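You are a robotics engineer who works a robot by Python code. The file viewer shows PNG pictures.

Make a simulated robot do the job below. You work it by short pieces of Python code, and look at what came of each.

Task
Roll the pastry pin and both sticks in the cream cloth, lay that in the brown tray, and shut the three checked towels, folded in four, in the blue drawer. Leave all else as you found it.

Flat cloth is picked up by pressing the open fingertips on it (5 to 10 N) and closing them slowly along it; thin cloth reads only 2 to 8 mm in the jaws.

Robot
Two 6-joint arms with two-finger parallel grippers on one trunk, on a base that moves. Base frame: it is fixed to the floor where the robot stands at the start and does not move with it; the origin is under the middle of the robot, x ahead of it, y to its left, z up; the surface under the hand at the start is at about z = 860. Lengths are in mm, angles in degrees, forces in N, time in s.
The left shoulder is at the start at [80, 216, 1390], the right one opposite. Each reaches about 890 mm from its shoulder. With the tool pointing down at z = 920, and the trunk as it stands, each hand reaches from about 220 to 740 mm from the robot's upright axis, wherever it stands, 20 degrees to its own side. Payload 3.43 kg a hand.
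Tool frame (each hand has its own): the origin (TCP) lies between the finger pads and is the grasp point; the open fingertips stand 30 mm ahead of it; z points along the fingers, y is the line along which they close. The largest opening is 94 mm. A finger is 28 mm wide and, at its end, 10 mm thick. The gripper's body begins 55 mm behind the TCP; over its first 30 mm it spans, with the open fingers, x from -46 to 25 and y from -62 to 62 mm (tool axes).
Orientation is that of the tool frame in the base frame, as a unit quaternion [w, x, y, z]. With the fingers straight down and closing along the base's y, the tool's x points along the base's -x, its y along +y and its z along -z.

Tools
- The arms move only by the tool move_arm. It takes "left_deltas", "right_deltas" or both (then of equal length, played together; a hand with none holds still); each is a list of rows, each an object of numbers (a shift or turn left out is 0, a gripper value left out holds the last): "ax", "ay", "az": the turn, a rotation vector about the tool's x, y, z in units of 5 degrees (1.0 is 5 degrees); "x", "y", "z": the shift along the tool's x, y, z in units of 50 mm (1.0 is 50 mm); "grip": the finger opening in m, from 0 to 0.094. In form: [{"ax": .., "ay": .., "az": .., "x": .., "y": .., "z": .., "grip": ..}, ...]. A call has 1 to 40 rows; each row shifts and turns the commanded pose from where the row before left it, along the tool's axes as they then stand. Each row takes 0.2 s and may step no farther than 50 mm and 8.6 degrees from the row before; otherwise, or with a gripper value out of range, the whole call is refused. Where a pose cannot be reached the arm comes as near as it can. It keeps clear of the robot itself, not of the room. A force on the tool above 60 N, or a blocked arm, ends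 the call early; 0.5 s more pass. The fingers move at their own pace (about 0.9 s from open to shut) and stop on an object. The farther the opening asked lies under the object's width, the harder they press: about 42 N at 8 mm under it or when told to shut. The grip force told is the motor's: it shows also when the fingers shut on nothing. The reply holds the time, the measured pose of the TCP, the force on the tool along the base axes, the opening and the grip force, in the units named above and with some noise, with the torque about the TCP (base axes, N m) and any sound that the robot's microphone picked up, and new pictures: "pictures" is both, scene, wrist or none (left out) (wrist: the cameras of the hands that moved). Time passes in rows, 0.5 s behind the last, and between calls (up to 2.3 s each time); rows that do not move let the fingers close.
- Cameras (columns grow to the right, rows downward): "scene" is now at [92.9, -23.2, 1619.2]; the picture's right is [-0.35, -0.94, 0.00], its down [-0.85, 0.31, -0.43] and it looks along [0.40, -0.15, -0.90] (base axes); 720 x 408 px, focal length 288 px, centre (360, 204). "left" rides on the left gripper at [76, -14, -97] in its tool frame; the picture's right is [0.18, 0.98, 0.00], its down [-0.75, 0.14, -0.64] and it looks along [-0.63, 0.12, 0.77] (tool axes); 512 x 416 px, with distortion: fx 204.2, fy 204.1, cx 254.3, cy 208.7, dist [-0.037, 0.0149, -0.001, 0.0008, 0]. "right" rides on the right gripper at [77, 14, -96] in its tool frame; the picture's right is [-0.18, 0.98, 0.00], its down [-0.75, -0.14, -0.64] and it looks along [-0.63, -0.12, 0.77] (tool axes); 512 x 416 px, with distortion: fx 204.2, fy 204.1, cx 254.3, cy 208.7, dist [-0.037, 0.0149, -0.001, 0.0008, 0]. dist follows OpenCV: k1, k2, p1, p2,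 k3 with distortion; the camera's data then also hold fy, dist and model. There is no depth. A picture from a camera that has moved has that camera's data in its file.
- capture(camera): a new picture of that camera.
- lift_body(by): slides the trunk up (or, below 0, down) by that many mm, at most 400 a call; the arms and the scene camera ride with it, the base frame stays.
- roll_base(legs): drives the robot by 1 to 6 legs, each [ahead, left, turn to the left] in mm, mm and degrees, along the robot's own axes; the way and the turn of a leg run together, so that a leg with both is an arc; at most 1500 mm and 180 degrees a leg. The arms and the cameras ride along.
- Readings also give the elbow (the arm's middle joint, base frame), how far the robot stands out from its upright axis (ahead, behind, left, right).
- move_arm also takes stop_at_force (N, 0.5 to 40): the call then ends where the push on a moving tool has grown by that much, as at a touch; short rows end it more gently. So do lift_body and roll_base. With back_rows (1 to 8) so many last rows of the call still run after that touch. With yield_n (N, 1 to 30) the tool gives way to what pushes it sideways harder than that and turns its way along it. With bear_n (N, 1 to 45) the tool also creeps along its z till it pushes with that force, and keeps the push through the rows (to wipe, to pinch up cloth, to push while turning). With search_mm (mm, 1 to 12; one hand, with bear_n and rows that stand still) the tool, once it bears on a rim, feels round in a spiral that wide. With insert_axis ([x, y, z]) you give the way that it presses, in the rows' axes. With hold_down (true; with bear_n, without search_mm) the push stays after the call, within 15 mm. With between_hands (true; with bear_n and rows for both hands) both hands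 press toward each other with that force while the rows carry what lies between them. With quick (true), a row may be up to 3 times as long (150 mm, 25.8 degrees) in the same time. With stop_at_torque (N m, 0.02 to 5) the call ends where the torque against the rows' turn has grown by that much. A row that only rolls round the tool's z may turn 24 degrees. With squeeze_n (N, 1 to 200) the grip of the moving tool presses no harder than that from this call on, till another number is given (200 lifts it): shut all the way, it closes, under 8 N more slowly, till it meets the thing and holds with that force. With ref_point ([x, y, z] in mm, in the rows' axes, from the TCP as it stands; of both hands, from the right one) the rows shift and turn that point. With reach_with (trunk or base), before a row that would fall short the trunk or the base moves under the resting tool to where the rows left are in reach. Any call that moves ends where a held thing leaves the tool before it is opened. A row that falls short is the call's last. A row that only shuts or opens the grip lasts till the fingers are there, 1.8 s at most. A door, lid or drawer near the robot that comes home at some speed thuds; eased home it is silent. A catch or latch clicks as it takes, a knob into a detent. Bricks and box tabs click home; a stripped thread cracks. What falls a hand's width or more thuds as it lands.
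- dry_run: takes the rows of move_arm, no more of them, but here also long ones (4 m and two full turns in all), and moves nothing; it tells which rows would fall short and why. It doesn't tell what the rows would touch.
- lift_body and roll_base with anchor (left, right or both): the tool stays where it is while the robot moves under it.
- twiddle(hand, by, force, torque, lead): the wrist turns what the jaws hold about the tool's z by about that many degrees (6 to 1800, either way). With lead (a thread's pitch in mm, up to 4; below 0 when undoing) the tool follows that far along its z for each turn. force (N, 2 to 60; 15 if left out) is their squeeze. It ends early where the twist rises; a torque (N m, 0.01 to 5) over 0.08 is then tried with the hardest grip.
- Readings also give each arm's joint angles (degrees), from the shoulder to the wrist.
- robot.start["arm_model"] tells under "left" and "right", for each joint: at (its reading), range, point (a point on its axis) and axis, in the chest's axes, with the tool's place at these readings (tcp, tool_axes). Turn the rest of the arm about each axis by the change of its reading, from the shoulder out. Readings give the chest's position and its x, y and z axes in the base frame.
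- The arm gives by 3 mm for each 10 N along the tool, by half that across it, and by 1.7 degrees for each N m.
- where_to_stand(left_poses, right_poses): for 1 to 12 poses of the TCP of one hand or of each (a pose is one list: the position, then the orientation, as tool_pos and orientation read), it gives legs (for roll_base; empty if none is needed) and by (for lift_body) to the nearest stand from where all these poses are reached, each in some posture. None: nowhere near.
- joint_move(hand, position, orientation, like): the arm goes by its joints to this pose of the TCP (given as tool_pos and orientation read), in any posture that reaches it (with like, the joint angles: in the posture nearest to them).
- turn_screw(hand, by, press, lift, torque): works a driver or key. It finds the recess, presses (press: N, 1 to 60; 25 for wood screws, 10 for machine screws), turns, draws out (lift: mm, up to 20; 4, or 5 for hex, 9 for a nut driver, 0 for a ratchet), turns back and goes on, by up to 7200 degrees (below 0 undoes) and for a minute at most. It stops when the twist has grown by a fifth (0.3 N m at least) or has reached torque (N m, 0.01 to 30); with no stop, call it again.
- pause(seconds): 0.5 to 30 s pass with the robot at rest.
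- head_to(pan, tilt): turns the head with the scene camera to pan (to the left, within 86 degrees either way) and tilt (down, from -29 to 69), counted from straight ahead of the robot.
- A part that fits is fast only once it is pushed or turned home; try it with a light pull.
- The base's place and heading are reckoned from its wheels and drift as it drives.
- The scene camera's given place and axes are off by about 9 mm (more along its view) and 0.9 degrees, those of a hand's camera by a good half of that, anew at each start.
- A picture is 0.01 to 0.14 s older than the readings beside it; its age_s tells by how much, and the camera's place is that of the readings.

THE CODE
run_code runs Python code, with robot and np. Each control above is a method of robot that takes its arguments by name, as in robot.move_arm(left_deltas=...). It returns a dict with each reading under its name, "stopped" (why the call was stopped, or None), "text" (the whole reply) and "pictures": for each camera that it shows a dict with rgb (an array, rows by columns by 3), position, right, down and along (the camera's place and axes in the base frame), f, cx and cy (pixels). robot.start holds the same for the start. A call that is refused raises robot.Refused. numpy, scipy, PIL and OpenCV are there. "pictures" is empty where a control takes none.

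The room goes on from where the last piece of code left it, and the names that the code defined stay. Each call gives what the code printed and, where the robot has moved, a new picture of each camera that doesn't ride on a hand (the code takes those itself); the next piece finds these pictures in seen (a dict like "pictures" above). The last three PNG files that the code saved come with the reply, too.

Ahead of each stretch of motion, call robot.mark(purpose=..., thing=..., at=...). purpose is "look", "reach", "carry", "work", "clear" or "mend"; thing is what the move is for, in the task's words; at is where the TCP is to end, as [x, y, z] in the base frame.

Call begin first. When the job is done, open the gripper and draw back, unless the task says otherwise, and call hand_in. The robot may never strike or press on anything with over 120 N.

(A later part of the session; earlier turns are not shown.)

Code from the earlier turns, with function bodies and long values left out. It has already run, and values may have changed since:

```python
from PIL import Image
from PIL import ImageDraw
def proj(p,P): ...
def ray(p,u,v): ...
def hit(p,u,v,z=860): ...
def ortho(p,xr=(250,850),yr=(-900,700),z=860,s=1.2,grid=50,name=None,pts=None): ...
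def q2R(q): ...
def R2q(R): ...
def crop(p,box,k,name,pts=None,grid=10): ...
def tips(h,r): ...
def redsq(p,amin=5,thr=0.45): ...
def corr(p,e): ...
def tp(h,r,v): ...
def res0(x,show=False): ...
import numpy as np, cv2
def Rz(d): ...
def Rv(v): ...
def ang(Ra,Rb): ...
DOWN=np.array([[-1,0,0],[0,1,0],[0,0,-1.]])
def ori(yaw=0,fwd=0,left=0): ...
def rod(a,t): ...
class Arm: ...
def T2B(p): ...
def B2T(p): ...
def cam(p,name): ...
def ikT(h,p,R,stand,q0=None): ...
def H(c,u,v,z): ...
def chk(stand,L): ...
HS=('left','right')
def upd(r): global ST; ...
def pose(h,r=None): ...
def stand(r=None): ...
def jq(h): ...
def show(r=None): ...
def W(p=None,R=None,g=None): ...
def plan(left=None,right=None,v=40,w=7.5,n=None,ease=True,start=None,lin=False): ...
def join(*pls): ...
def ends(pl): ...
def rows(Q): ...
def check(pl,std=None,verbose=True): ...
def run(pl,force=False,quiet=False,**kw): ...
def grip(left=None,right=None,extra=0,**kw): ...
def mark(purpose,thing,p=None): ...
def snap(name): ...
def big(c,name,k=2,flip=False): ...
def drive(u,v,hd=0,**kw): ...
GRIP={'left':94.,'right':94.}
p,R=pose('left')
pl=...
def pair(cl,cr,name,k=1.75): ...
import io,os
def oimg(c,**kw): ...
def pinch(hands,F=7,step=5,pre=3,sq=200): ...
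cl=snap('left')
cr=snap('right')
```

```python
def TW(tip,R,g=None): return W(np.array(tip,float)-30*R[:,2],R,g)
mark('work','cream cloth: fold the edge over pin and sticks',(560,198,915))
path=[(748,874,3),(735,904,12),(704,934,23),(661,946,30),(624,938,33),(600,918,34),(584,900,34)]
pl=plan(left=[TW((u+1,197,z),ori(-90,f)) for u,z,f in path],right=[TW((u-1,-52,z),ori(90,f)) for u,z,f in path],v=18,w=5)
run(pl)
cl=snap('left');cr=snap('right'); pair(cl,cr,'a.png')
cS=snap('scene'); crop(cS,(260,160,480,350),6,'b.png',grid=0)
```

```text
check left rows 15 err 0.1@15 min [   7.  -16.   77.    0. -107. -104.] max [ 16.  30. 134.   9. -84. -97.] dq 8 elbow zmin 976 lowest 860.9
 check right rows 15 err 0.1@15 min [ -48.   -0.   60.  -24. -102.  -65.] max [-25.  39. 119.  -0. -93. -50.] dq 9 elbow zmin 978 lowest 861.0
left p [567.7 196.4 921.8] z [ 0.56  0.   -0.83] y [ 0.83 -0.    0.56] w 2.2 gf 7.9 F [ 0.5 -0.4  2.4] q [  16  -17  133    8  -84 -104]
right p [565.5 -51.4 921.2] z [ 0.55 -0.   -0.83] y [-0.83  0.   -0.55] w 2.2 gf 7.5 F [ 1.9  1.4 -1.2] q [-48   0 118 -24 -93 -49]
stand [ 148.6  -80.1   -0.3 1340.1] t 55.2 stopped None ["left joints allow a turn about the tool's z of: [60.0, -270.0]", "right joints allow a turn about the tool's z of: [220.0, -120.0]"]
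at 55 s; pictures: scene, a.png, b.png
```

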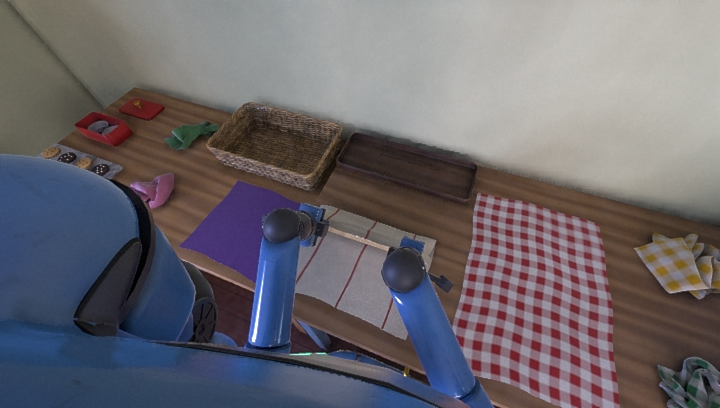

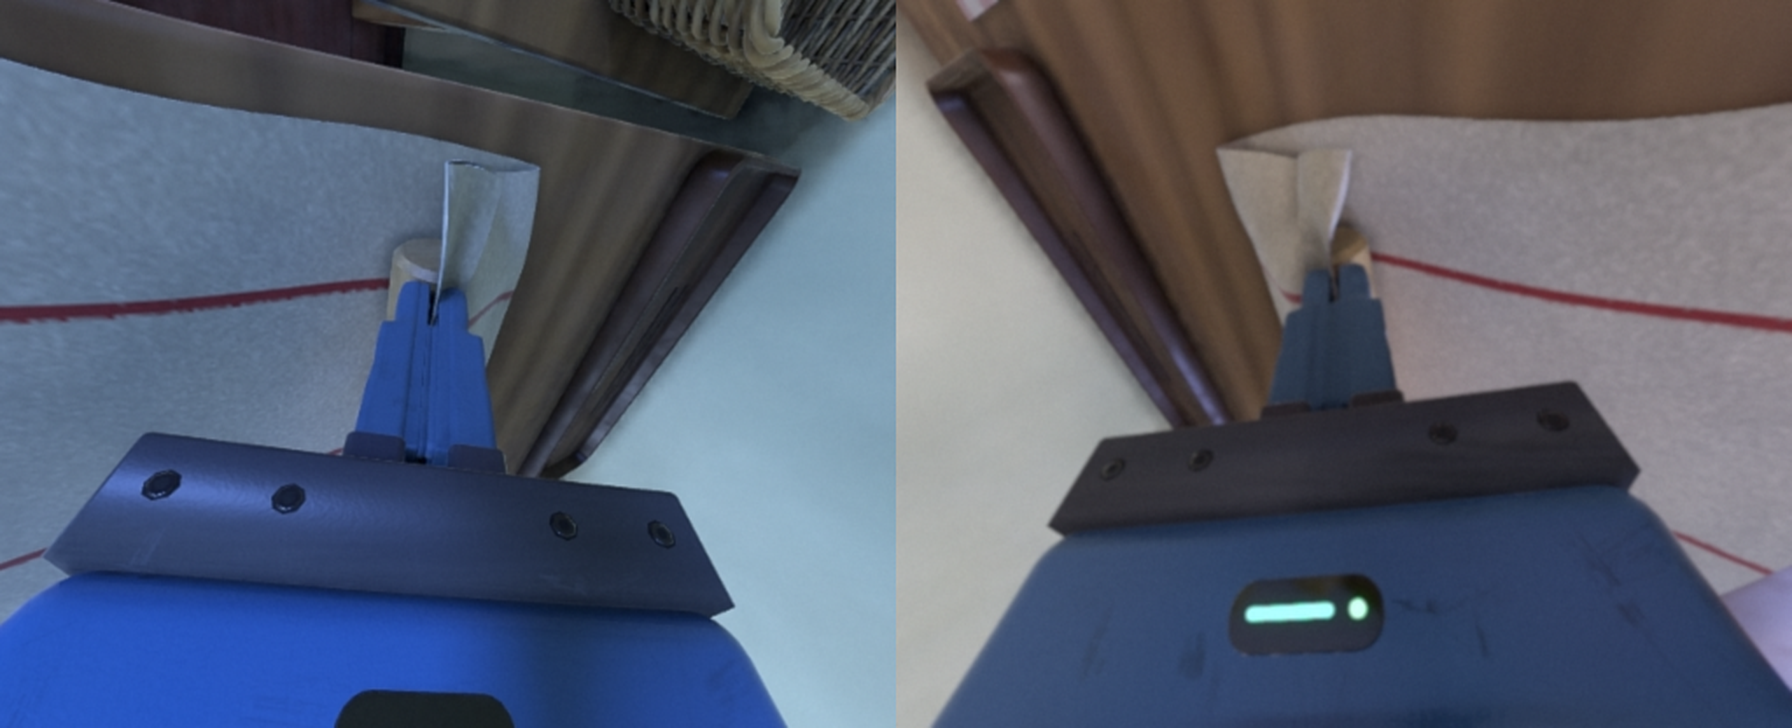

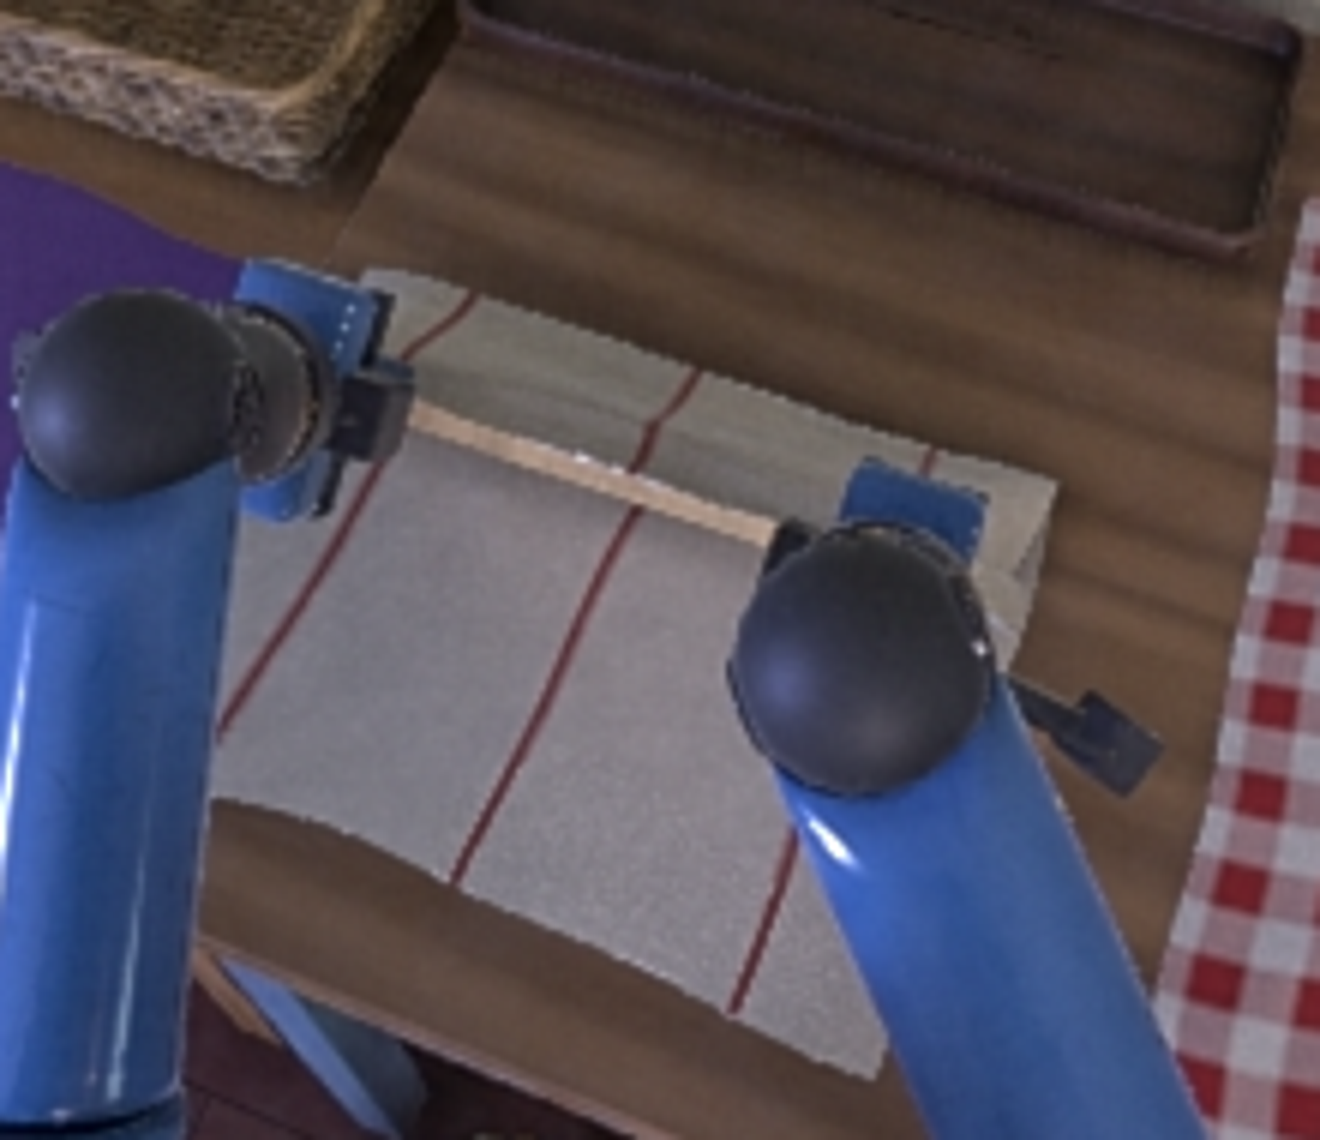

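```python
def tang(c,px,zc=881.5,R=20.4,side=-1):
    d=ray(c,*px); a=np.array([d[0],d[2]]); a/=np.linalg.norm(a); n=np.array([-a[1],a[0]])  # n points to +u
    o=np.array([c['position'][0],c['position'][2]])-side*R*n
    t=(zc-o[1])/a[1]; return round(o[0]+t*a[0],1)
print('pin u from left',tang(cl,(388/1.75,290/1.75)),'right',tang(cr,((1372-896)/1.75,270/1.75),side=-1))
print('scene',tang(cS,(260+640/6,160+503/6)),hit(cS,260+640/6,160+503/6,881).round(0))
print('back fold',hit(cS,260+698/6,160+369/6,872).round(0),hit(cS,260+475/6,160+293/6,872).round(0),hit(cS,260+933/6,160+450/6,872).round(0))
print('near edge',hit(cS,260+455/6,160+882/6,861).round(0),hit(cS,260+735/6,160+1013/6,861).round(0))
print('mid edge',hit(cS,260+635/6,160+472/6,900).round(0))
```

```text
pin u from left 597.2 right 598.2
scene 598.4 [576.  68. 881.]
back fold [656.  68. 872.] [659. 185. 872.] [653. -48. 872.]
near edge [399.  83. 861.] [392. -39. 861.]
mid edge [581.  72. 900.]
at 55 s; pictures: none, as the robot has not moved
```

```python
path=[(577,892,37),(574,882,40)]
pl=plan(left=[TW((u,197,z),ori(-90,f)) for u,z,f in path],right=[TW((u,-52,z),ori(90,f)) for u,z,f in path],v=5,w=3)
run(pl)
cl=snap('left');cr=snap('right'); pair(cl,cr,'a.png')
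cS=snap('scene'); crop(cS,(260,160,480,350),6,'b.png',grid=0)
```

```text
check left rows 6 err 0.2@5 min [  16.  -23.  132.    8.  -84. -108.] max [  18.  -17.  134.   12.  -71. -104.] dq 3 elbow zmin 982 lowest 875.6
 check right rows 6 err 0.2@3 min [-52.  -5. 117. -30. -93. -49.] max [-48.  -0. 118. -24. -85. -44.] dq 2 elbow zmin 976 lowest 875.6
left p [554.5 196.9 905.1] z [ 0.65  0.   -0.76] y [0.76 0.   0.65] w 2.2 gf 7.0 F [-1.4 -1.5  4.1] q [  18  -24  132   12  -70 -108]
right p [554.5 -51.9 905.9] z [ 0.65 -0.   -0.76] y [-0.76  0.   -0.65] w 2.2 gf 7.4 F [-0.   1.3 -0.5] q [-52  -5 117 -30 -86 -44]
stand [ 148.4  -80.2   -0.3 1340. ] t 57.0 stopped None ["left joints allow a turn about the tool's z of: [60.0, -280.0]", "right joints allow a turn about the tool's z of: [210.0, -120.0]"]
at 58 s; pictures: scene, a.png, b.png
```

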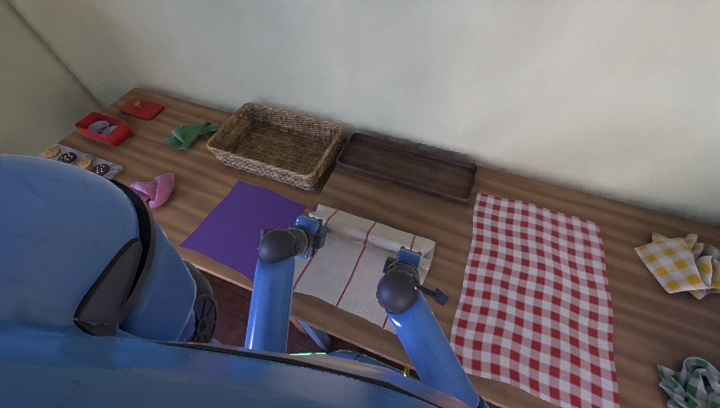

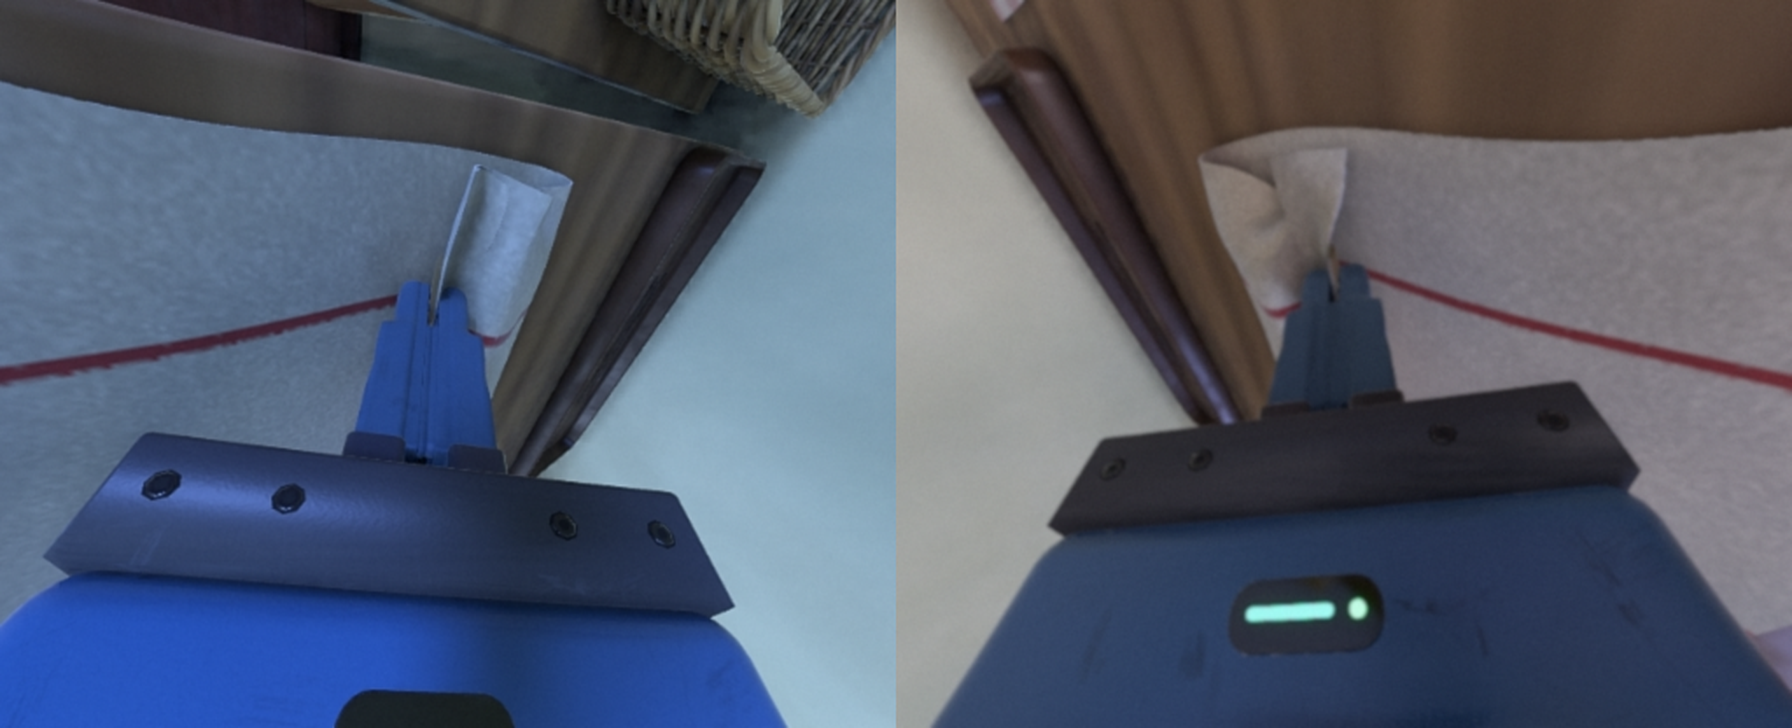

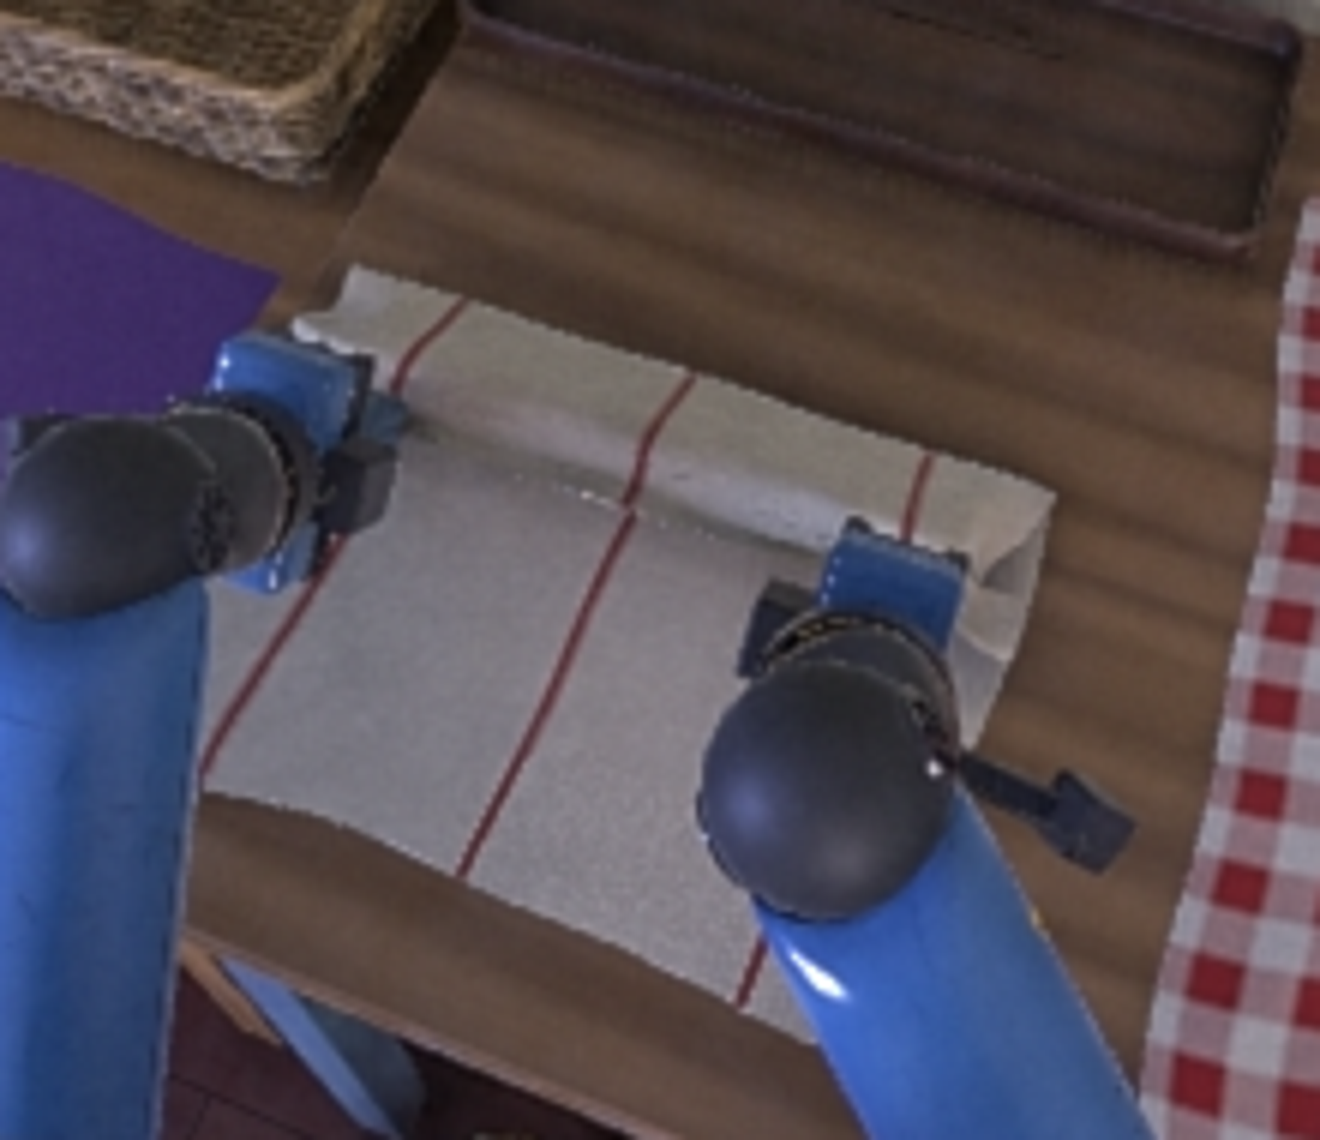

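```python
s=stand()
for zc in (1420,1445,1470,1495):
  for u in (600,570,540):
    out=[]
    for h,v,y in(('left',135,-90),('right',10,90)):
        ok=[];q=jq(h)
        for f in range(50,-46,-3):
            R=ori(y,f);q,e,P=ikT(h,np.array([u,v,891])-22*R[:,2],R,(s[0],s[1],s[2],zc),q)
            if e<1 and q[2]>12: ok.append(f)
        out.append((min(ok),max(ok)) if ok else None)
    print(zc,u,out)
```

```text
1420 600 [(-10, 50), (-34, 50)]
1420 570 [(-7, 50), (-40, 50)]
1420 540 [(-7, 50), (-43, 50)]
1445 600 [(-16, 50), (-31, 50)]
1445 570 [(-13, 50), (-37, 50)]
1445 540 [(-13, 50), (-43, 50)]
1470 600 [(-43, 50), (-28, 50)]
1470 570 [(-22, 50), (-34, 50)]
1470 540 [(-19, 50), (-40, 50)]
1495 600 [(-43, 50), (-22, 50)]
1495 570 [(-43, 50), (-28, 50)]
1495 540 [(-28, 50), (-34, 50)]
at 58 s; pictures: none, as the robot has not moved
```

```python
mark('clear','cream cloth edge',(535,197,930))
grip(left=14,right=14)
wl=pose('left');wr=pose('right')
run(plan(left=[W(wl[0]-26*wl[1][:,2],None,24)],right=[W(wr[0]-26*wr[1][:,2],None,24)],v=10),quiet=True)
mark('reach','the bundle in the cream cloth',(612,135,905))
r=upd(robot.lift_body(by=150)); show()
cl=snap('left');cr=snap('right'); pair(cl,cr,'a.png')
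cS=snap('scene'); _=ortho(cS,xr=(340,720),yr=(-150,300),s=3,z=861,name='b.png')
```

```text
left p [555.7 197.5 904.3] z [ 0.64 -0.   -0.77] y [0.77 0.01 0.64] w 14.2 gf 0.0 F [-1.6 -0.1  0.2] q [  18  -23  132   12  -71 -108]
right p [555.2 -51.9 904.7] z [ 0.64 -0.   -0.77] y [-0.77  0.   -0.64] w 14.2 gf 0.2 F [ 0.6 -0.2 -2.5] q [-52  -5 117 -30 -85 -43]
stand [ 149.2  -79.9   -0.4 1340. ] t 58.5 stopped None ["left joints allow a turn about the tool's z of: [60.0, -280.0]", "right joints allow a turn about the tool's z of: [210.0, -120.0]"]
left p [ 539.2  197.7 1072.9] z [ 0.64 -0.   -0.77] y [0.77 0.   0.64] w 24.2 gf 0.0 F [-0.6 -1.9 -1.4] q [  20  -25  137   13  -74 -109]
right p [ 539.1  -51.6 1073.7] z [ 0.64 -0.   -0.77] y [-0.77  0.   -0.64] w 23.3 gf 0.1 F [ 0.9 -0.3 -3.4] q [-54  -6 121 -31 -90 -43]
stand [ 149.3  -80.    -0.3 1490.5] t 62.3 stopped None []
at 62 s; pictures: scene, a.png, b.png
```

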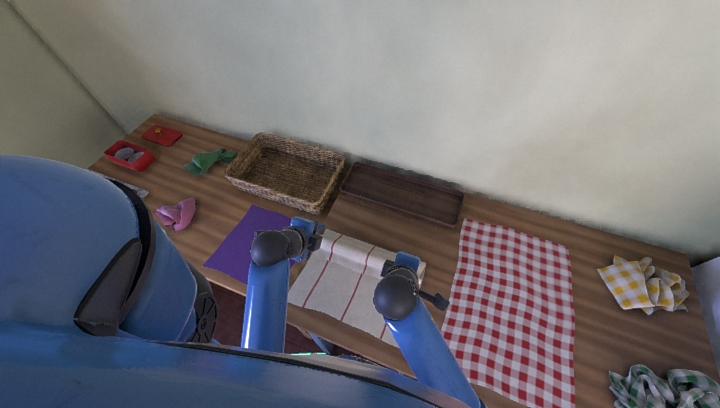

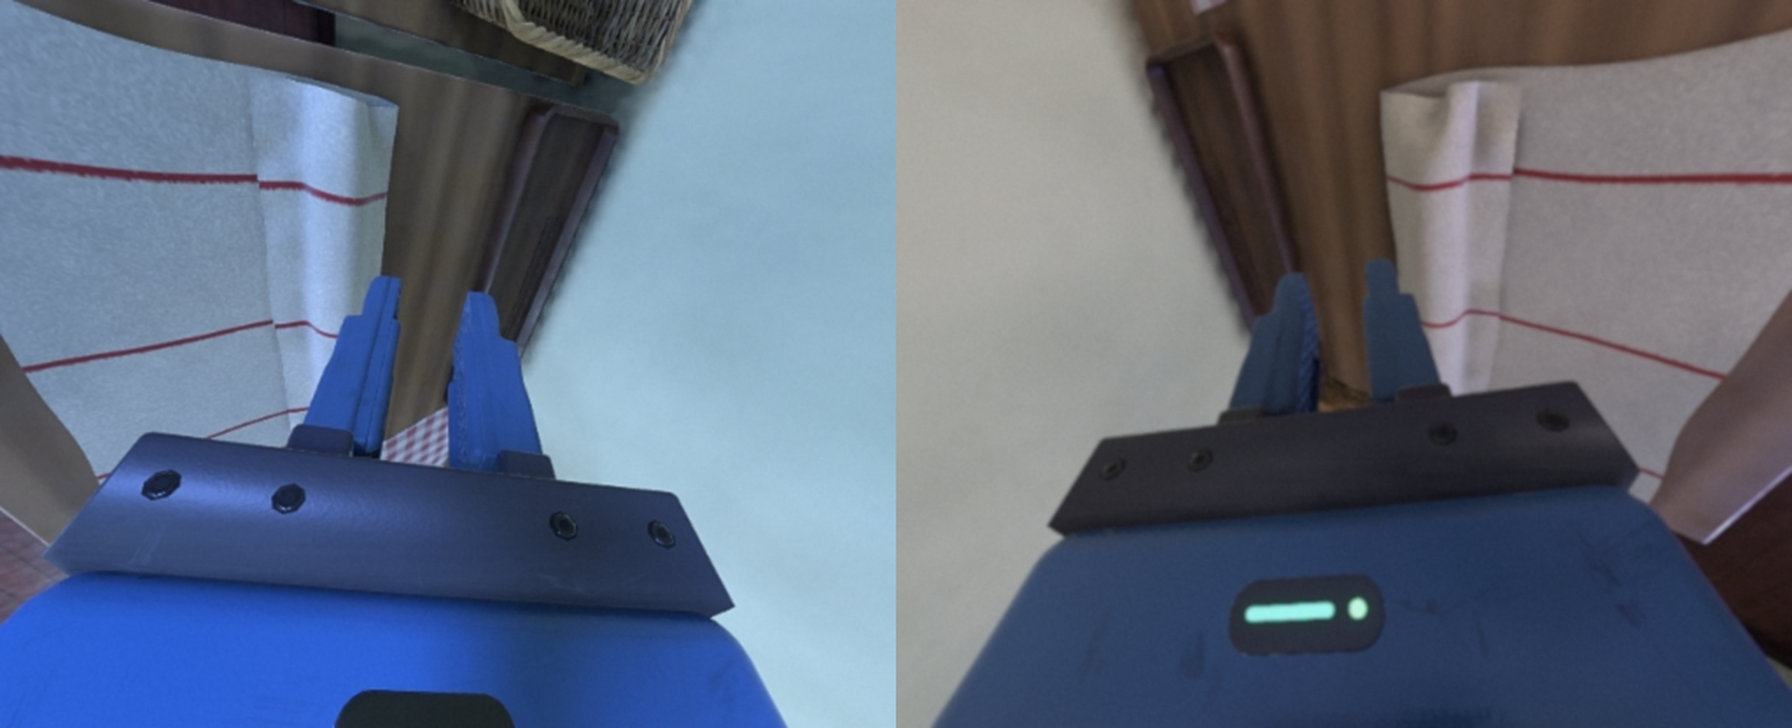

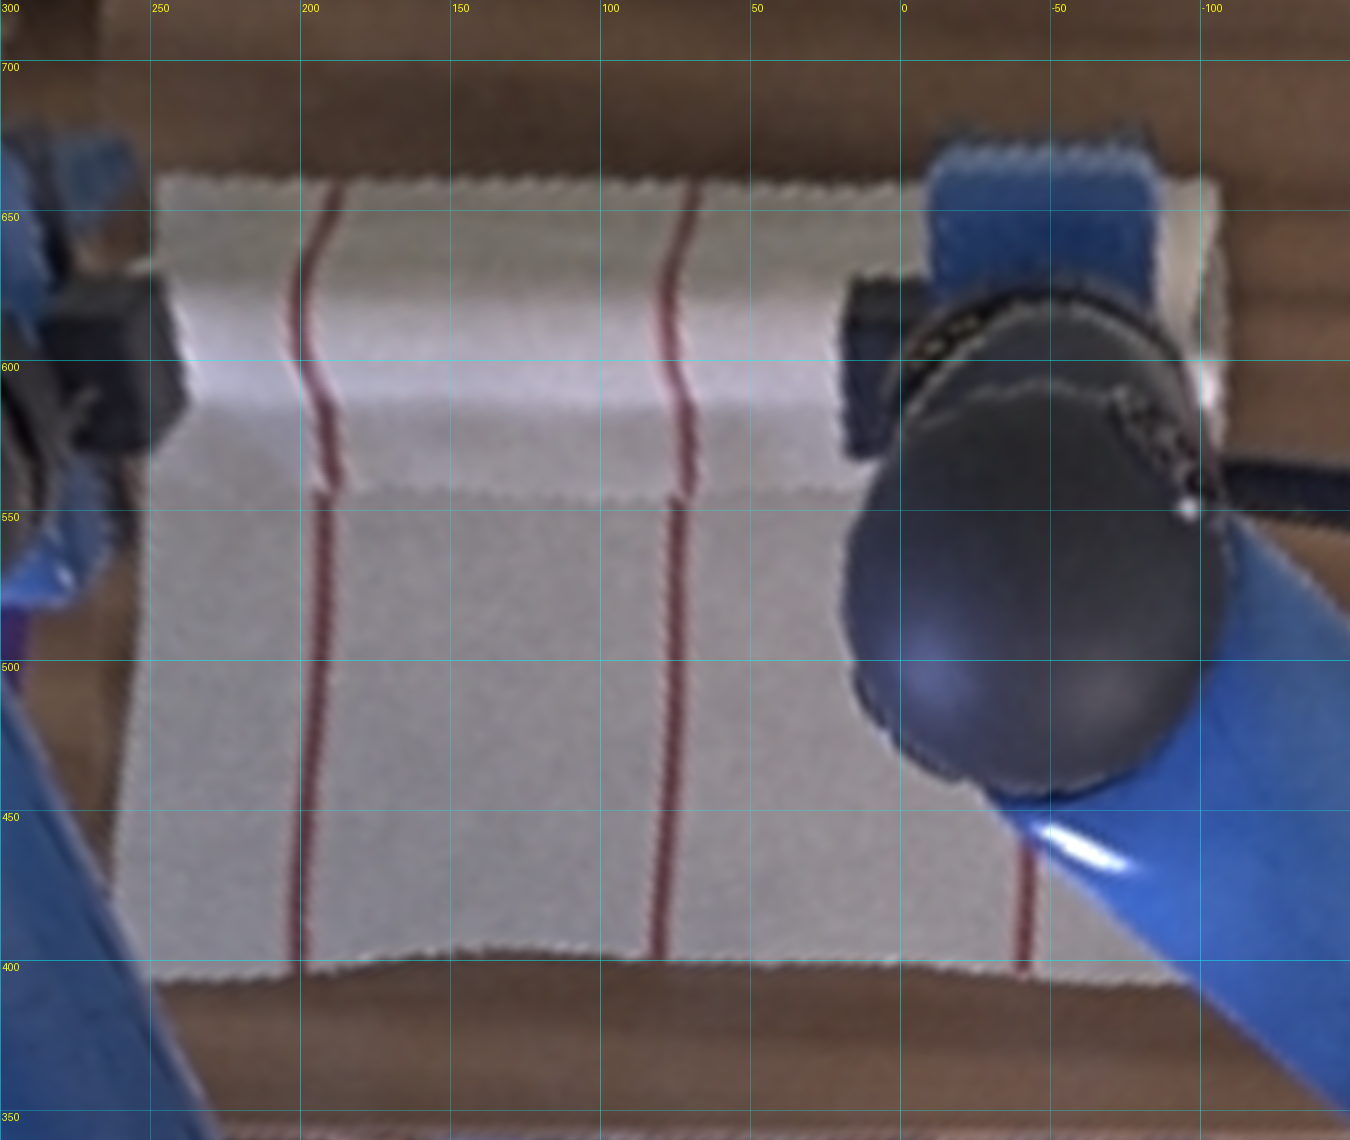

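```python
def ori2(yaw,fwd,left): return Rv([0,-fwd,0])@Rv([left,0,0])@Rz(yaw)@DOWN
VH={'left':124.,'right':22.}
def GP(h,C,f,oy,d,g=None,v=None,side=10):
    R=ori2(-90,f,-side) if h=='left' else ori2(90,f,side)
    a=np.radians(f); y=np.array([np.cos(a),0,np.sin(a)]); z=np.array([np.sin(a),0,-np.cos(a)])
    tip=np.array([C[0],VH[h] if v is None else v,C[1]])+oy*y+d*z
    return TW(tip,R,g)
C0=(603,881.5)
pl=plan(left=[GP('left',C0,8,14,-75,84,v=150),GP('left',C0,-8,14,-28,84)],
        right=[GP('right',(592,897),10,2,-95,70,v=-20),GP('right',(592,897),-26,2,-62,70)],v=35)
run(pl)
cl=snap('left');cr=snap('right'); pair(cl,cr,'a.png')
cS=snap('scene'); crop(cS,(260,160,480,350),6,'b.png',grid=0)
```

```text
check left rows 11 err 0.0@11 min [   4.  -25.   85.   10. -104. -109.] max [ 20.  11. 137.  13. -74. -92.] dq 7 elbow zmin 1126 lowest 897.8
 check right rows 11 err 0.1@10 min [ -54.   -6.   45.  -31. -104.  -57.] max [-30.  39. 121.  22. -89. -43.] dq 14 elbow zmin 1126 lowest 930.1
left p [624.7 129.3 937. ] z [-0.13 -0.17 -0.98] y [ 0.99  0.   -0.13] w 83.8 gf 0.0 F [-1.5  0.   2.7] q [   4   10   86   10 -104  -92]
right p [634.1  15.8 978.6] z [-0.44  0.17 -0.88] y [-0.9   0.    0.44] w 70.1 gf 0.1 F [-1.6  0.7  1.2] q [ -30   39   45   22 -102  -57]
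stand [ 149.4  -79.9   -0.4 1490.5] t 65.0 stopped None ["left joints allow a turn about the tool's z of: [80.0, -260.0]", "right joints allow a turn about the tool's z of: [230.0, -110.0]"]
at 65 s; pictures: scene, a.png, b.png
```

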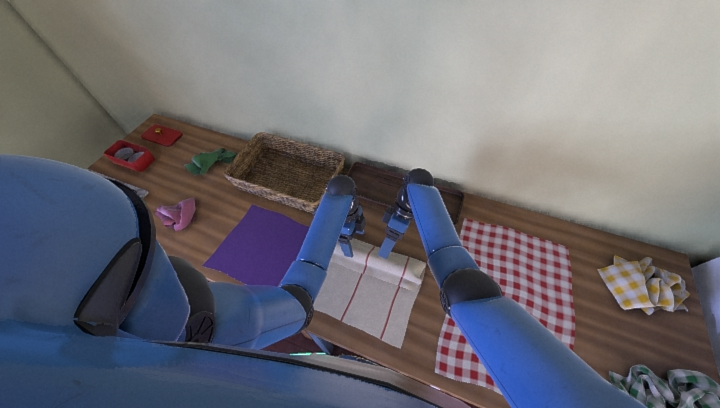

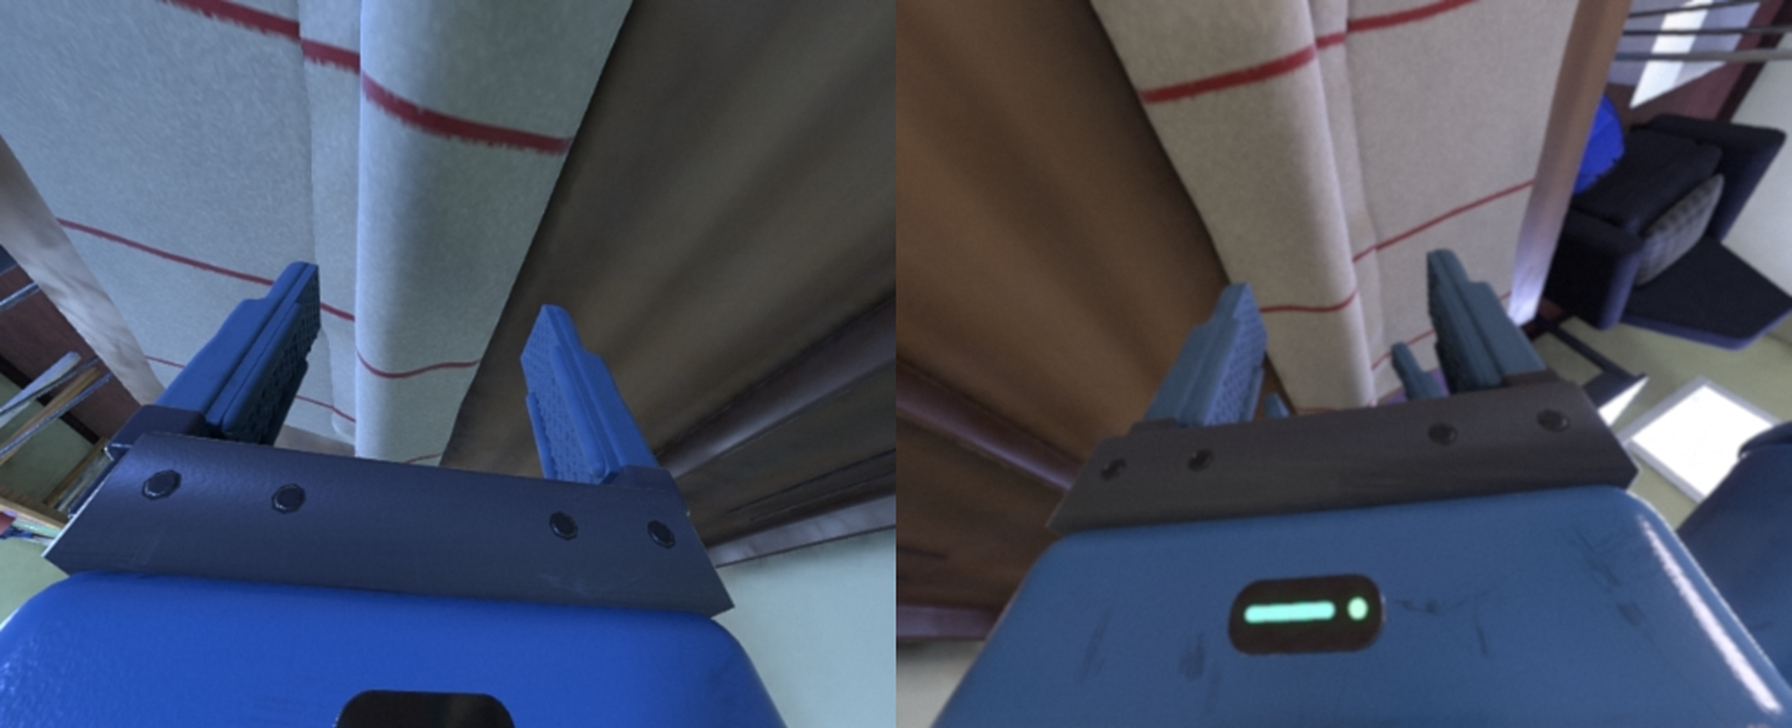

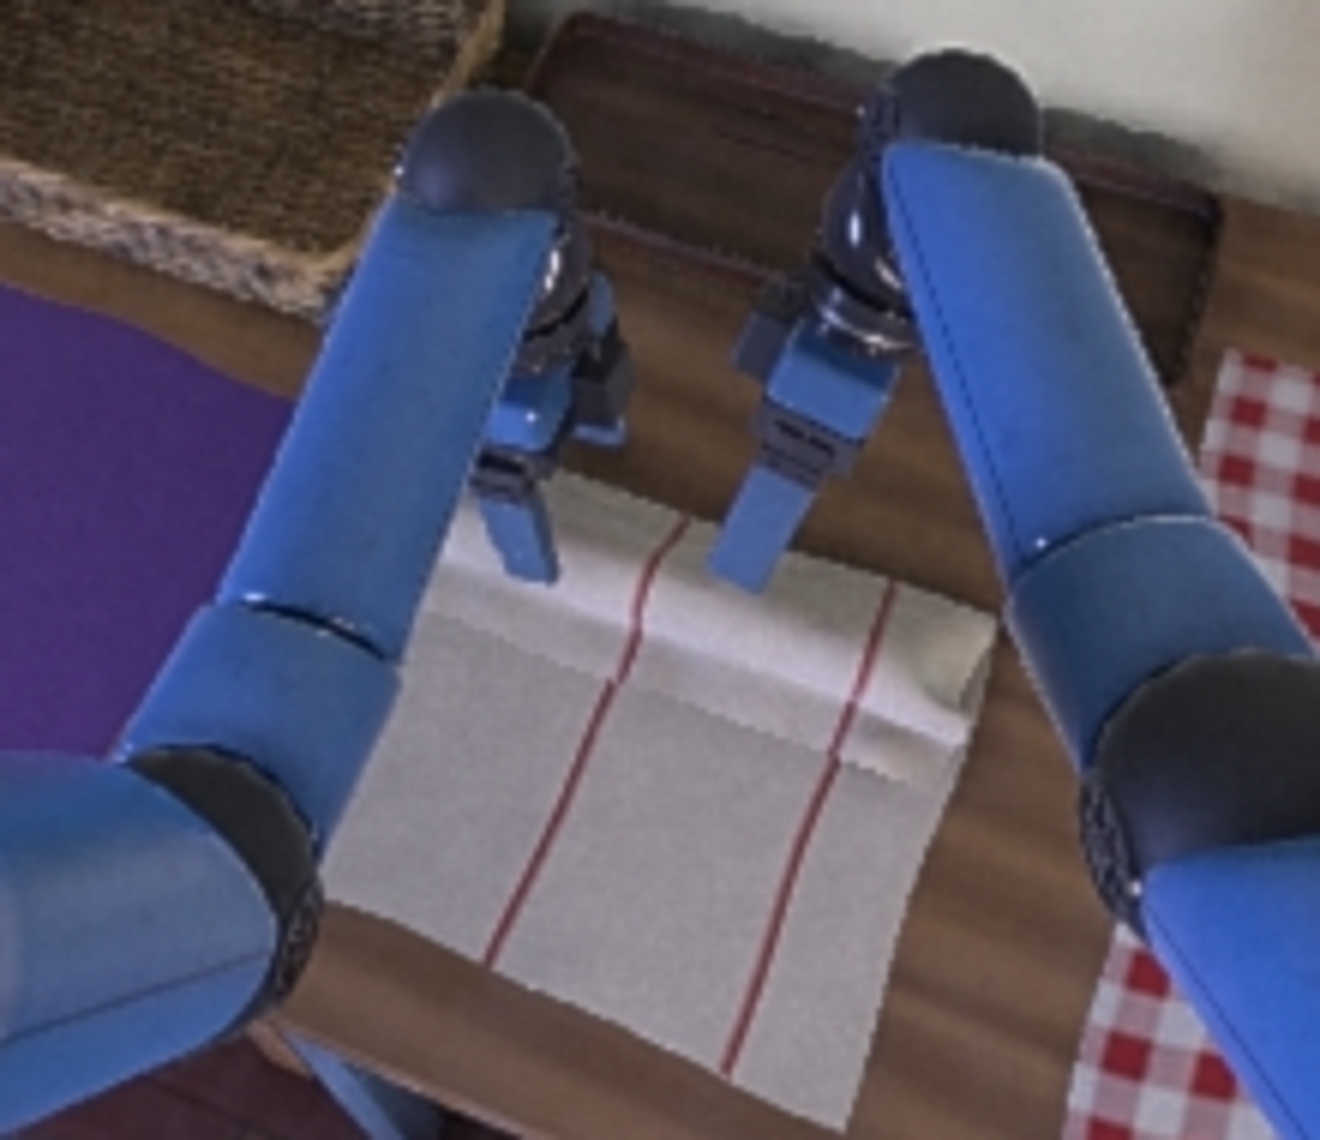

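```python
def stripe_pts(c,v0,ur=(480,700),zr=(845,965)):
    im=c['rgb'].astype(float)
    m=(im[...,0]>1.22*im[...,1]+6)&(im[...,2]>0.95*im[...,1])&(im[...,0]>55)&(im[...,0]>1.02*im[...,2])
    vv,uu=np.nonzero(m)
    K=np.array([[c['f'],0,c['cx']],[0,c['fy'],c['cy']],[0,0,1]])
    ab=cv2.undistortPoints(np.stack([uu,vv],1).astype(float)[:,None],K,np.array(c['dist']))[:,0]
    d=ab[:,:1]*c['right']+ab[:,1:]*c['down']+c['along']
    t=(v0-c['position'][1])/d[:,1]; P=c['position']+t[:,None]*d
    k=(t>0)&(P[:,0]>ur[0])&(P[:,0]<ur[1])&(P[:,2]>zr[0])&(P[:,2]<zr[1])
    return P[k][:,[0,2]]
def section(cl,cr,v0=71,name='s.png',circ=None,ur=(480,700),zr=(845,965),s=5):
    I=Image.new('RGB',((ur[1]-ur[0])*s,(zr[1]-zr[0])*s),(255,255,255));D=ImageDraw.Draw(I,'RGBA')
    f=lambda u,z:((u-ur[0])*s,(zr[1]-z)*s)
    for u in range(ur[0],ur[1],10): D.line([f(u,zr[0]),f(u,zr[1])],fill=(0,0,0,30)); D.text(f(u,zr[1]),str(u),fill=(0,0,0,255))
    for z in range(850,zr[1],10): D.line([f(ur[0],z),f(ur[1],z)],fill=(0,0,0,120 if z==860 else 30)); D.text(f(ur[0],z),str(z),fill=(0,0,0,255))
    for c,col,h in((cl,(255,0,0,255),'left'),(cr,(0,0,255,255),'right')):
        for u,z in stripe_pts(c,v0,ur,zr):
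            x,y=f(u,z); D.ellipse([x-1,y-1,x+1,y+1],fill=col)
        p,R=pose(h);w=ST[h+'_width']/2
        for sg in(-1,1):
            Q=[p+R@np.array([0,sg*a,b]) for a,b in((w,-40),(w,30),(w+10,30),(w+10,2),(w+14,2),(w+14,-40))]
            D.line([f(q[0],q[2]) for q in Q],fill=col)
        x,y=f(c['position'][0],c['position'][2])
    if circ is not None:
        a=f(circ[0]-20.4,circ[1]+20.4);b=f(circ[0]+20.4,circ[1]-20.4);D.ellipse([a[0],a[1],b[0],b[1]],outline=(0,160,0,255))
    I.save(name)
section(cl,cr,70,circ=C0)
```

```text
at 65 s; pictures: s.png
```

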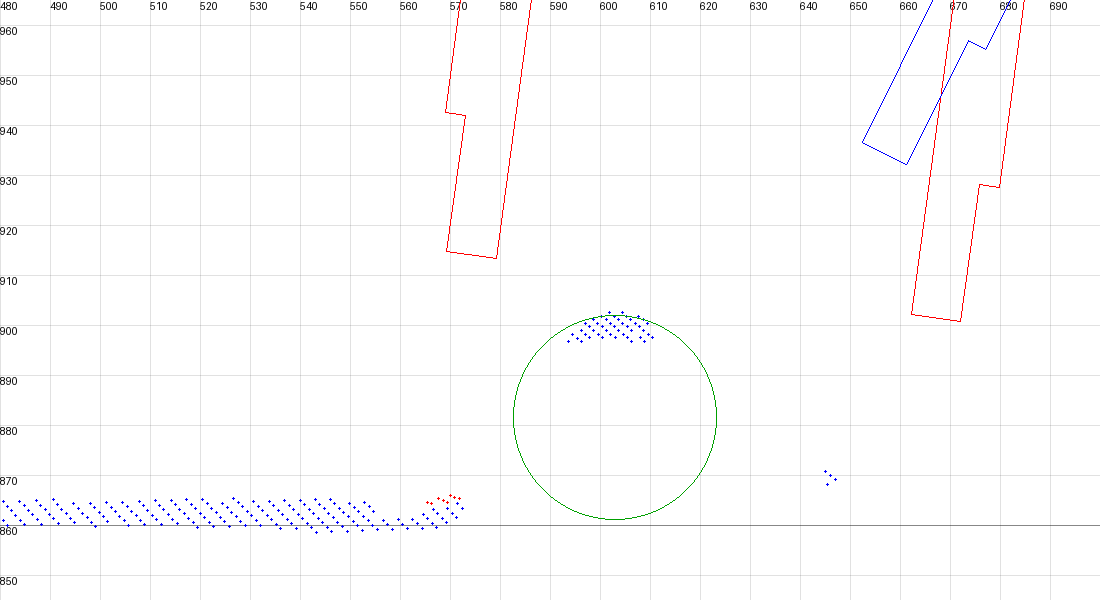

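```python
def section(cl,cr,v0=71,name='s.png',circ=None,ur=(500,690),zr=(845,955),s=4.5):
    Wd=int((ur[1]-ur[0])*s);Hh=int((zr[1]-zr[0])*s); out=[]
    U=ur[0]+(np.arange(Wd)+.5)/s; Z=zr[1]-(np.arange(Hh)+.5)/s
    P=np.stack([np.tile(U,(Hh,1)),np.full((Hh,Wd),v0),np.tile(Z[:,None],(1,Wd))],-1)
    f=lambda u,z:((u-ur[0])*s,(zr[1]-z)*s)
    for c in (cl,cr):
        uv=np.nan_to_num(proj(c,P),nan=-100).astype(np.float32)
        I=Image.fromarray(cv2.remap(c['rgb'],uv[...,0],uv[...,1],cv2.INTER_CUBIC));D=ImageDraw.Draw(I,'RGBA')
        for u in range(ur[0],ur[1],10): D.line([f(u,zr[0]),f(u,zr[1])],fill=(0,255,255,40)); D.text(f(u,zr[1]),str(u),fill=(255,255,0,255))
        for z in range(850,zr[1],10): D.line([f(ur[0],z),f(ur[1],z)],fill=(0,255,255,140 if z==860 else 40)); D.text(f(ur[0],z),str(z),fill=(255,255,0,255))
        for col,h in(((255,128,0,255),'left'),((0,255,0,255),'right')):
            p,R=pose(h);w=ST[h+'_width']/2
            for sg in(-1,1):
                Q=[p+R@np.array([0,sg*a,b]) for a,b in((w,-40),(w,30),(w+10,30),(w+10,2),(w+14,2),(w+14,-40))]
                D.line([f(q[0],q[2]) for q in Q],fill=col)
        if circ is not None:
            a=f(circ[0]-20.4,circ[1]+20.4);b=f(circ[0]+20.4,circ[1]-20.4);D.ellipse([a[0],a[1],b[0],b[1]],outline=(255,255,255,255))
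        out.append(np.array(I))
    Image.fromarray(np.hstack(out)).save(name)
section(cl,cr,71,circ=C0)
```

```text
at 65 s; pictures: s.png
```

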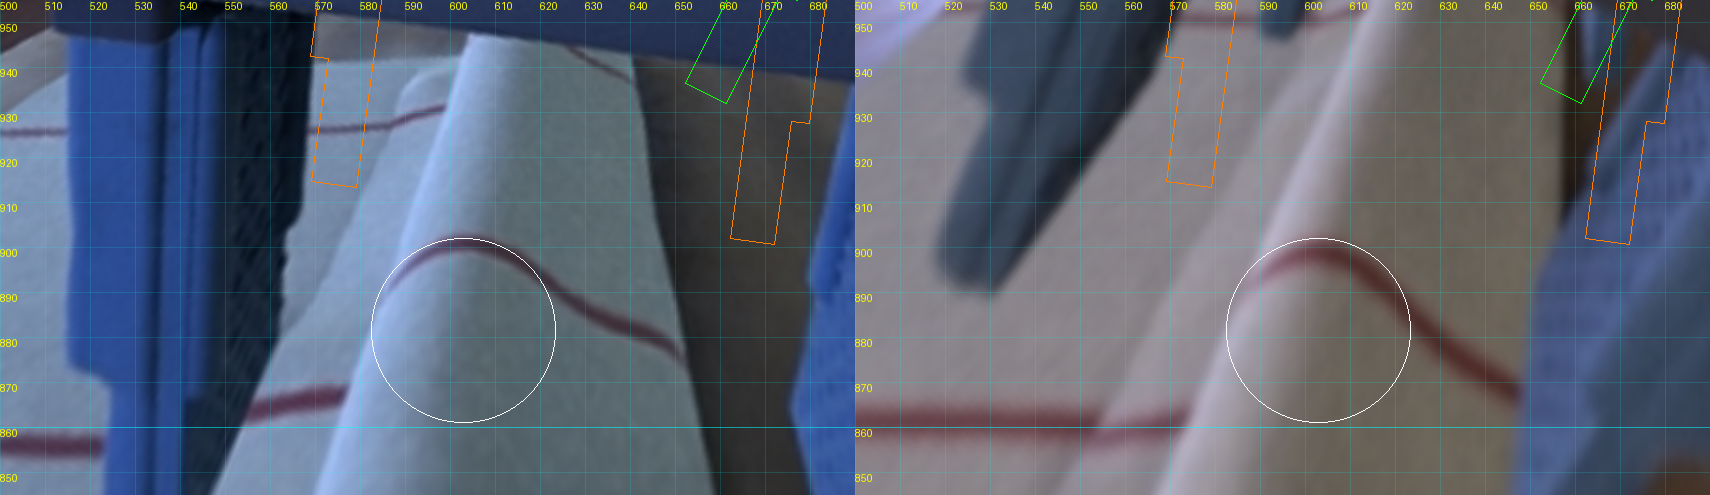

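```python
def czmin(f,front=22,back=22,d=8,op=0):
    a=np.radians(f); ext=(front if f>0 else back)+10+op
    return 864.5+ext*abs(np.sin(a))+d*np.cos(a)
r=run(plan(left=[GP('left',C0,-8,13.5,7.5)],v=10),stop_at_force=12)
assert not r['stopped']
r=grip(left=0,squeeze_n=32,extra=1)
cl=snap('left');cr=snap('right'); section(cl,cr,71,circ=C0,name='a.png')
mark('work','cream cloth: roll',(578,124,922))
fs=[0,10,20,30,40,48]
Cs=[(603-11*(f+8)/56,max(881.5,czmin(f,d=8,op=5*(f/48)))) for f in fs]; print(np.round(Cs,1))
C1=Cs[-1]
pl=plan(left=[GP('left',C,f,13.5,7.5) for C,f in zip(Cs,fs)],v=12,w=5)
run(pl)
cl=snap('left');cr=snap('right'); section(cl,cr,71,circ=C1,name='s.png'); pair(cl,cr,'b.png')
```

```text
check left rows 6 err 0.1@4 min [   4.   10.   79.   10. -104.  -93.] max [  4.  10.  85.  10. -98. -92.] dq 1 elbow zmin 1141 lowest 862.7
left p [620.  128.6 901.9] z [-0.14 -0.17 -0.97] y [ 0.99  0.   -0.14] w 83.8 gf 0.1 F [-0.  -0.1  0.2] q [  4  10  79  10 -98 -93]
right p [633.9  15.8 978.4] z [-0.43  0.17 -0.88] y [-0.9   0.    0.44] w 70.1 gf 0.2 F [-1.5  0.7  0.9] q [ -30   39   45   22 -102  -57]
stand [ 149.5  -79.9   -0.3 1490.5] t 66.8 stopped None ["left joints allow a turn about the tool's z of: [80.0, -260.0]"]
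left p [619.4 128.9 901.4] z [-0.14 -0.17 -0.98] y [ 0.99  0.   -0.14] w 44.4 gf 22.0 F [ 1.4  0.8 -0.3] q [  4  10  79   9 -98 -93]
right p [633.8  15.7 978.5] z [-0.43  0.17 -0.88] y [-0.9   0.    0.44] w 70.1 gf 0.1 F [-0.9 -0.1  1.3] q [ -30   39   45   22 -102  -57]
stand [ 149.3  -80.    -0.3 1490.5] t 68.6 stopped stopped in row 1 (left hand): the held thing left the tool; the commanded pose is now the measured one ["left joints allow a turn about the tool's z of: [80.0, -260.0]", 'stopped in row 1 (left hand): the held thing left the tool; the commanded pose is now the measured one']
[[601.4 881.5]
 [599.5 881.5]
 [597.5 883.7]
 [595.5 889. ]
 [593.6 893.9]
 [592.  897.3]]
 check left rows 13 err 0.0@12 min [   4.  -22.   79.    9.  -98. -118.] max [  9.  10. 104.  27. -38. -93.] dq 6 elbow zmin 1126 lowest 868.5
left p [585.4 129.1 922.7] z [ 0.73 -0.17 -0.66] y [ 0.67 -0.01  0.74] w 41.3 gf 28.8 F [ 1.5 -0.5 -3.6] q [   9  -22  104   27  -38 -118]
right p [634.   15.9 978.4] z [-0.43  0.17 -0.88] y [-0.9   0.    0.44] w 70.1 gf 0.1 F [-0.9 -0.2  1.3] q [ -30   39   45   22 -102  -57]
stand [ 149.6  -79.8   -0.3 1490.5] t 72.4 stopped None ["left joints allow a turn about the tool's z of: [50.0, -290.0]"]
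at 72 s; pictures: scene, a.png, s.png, b.png
```

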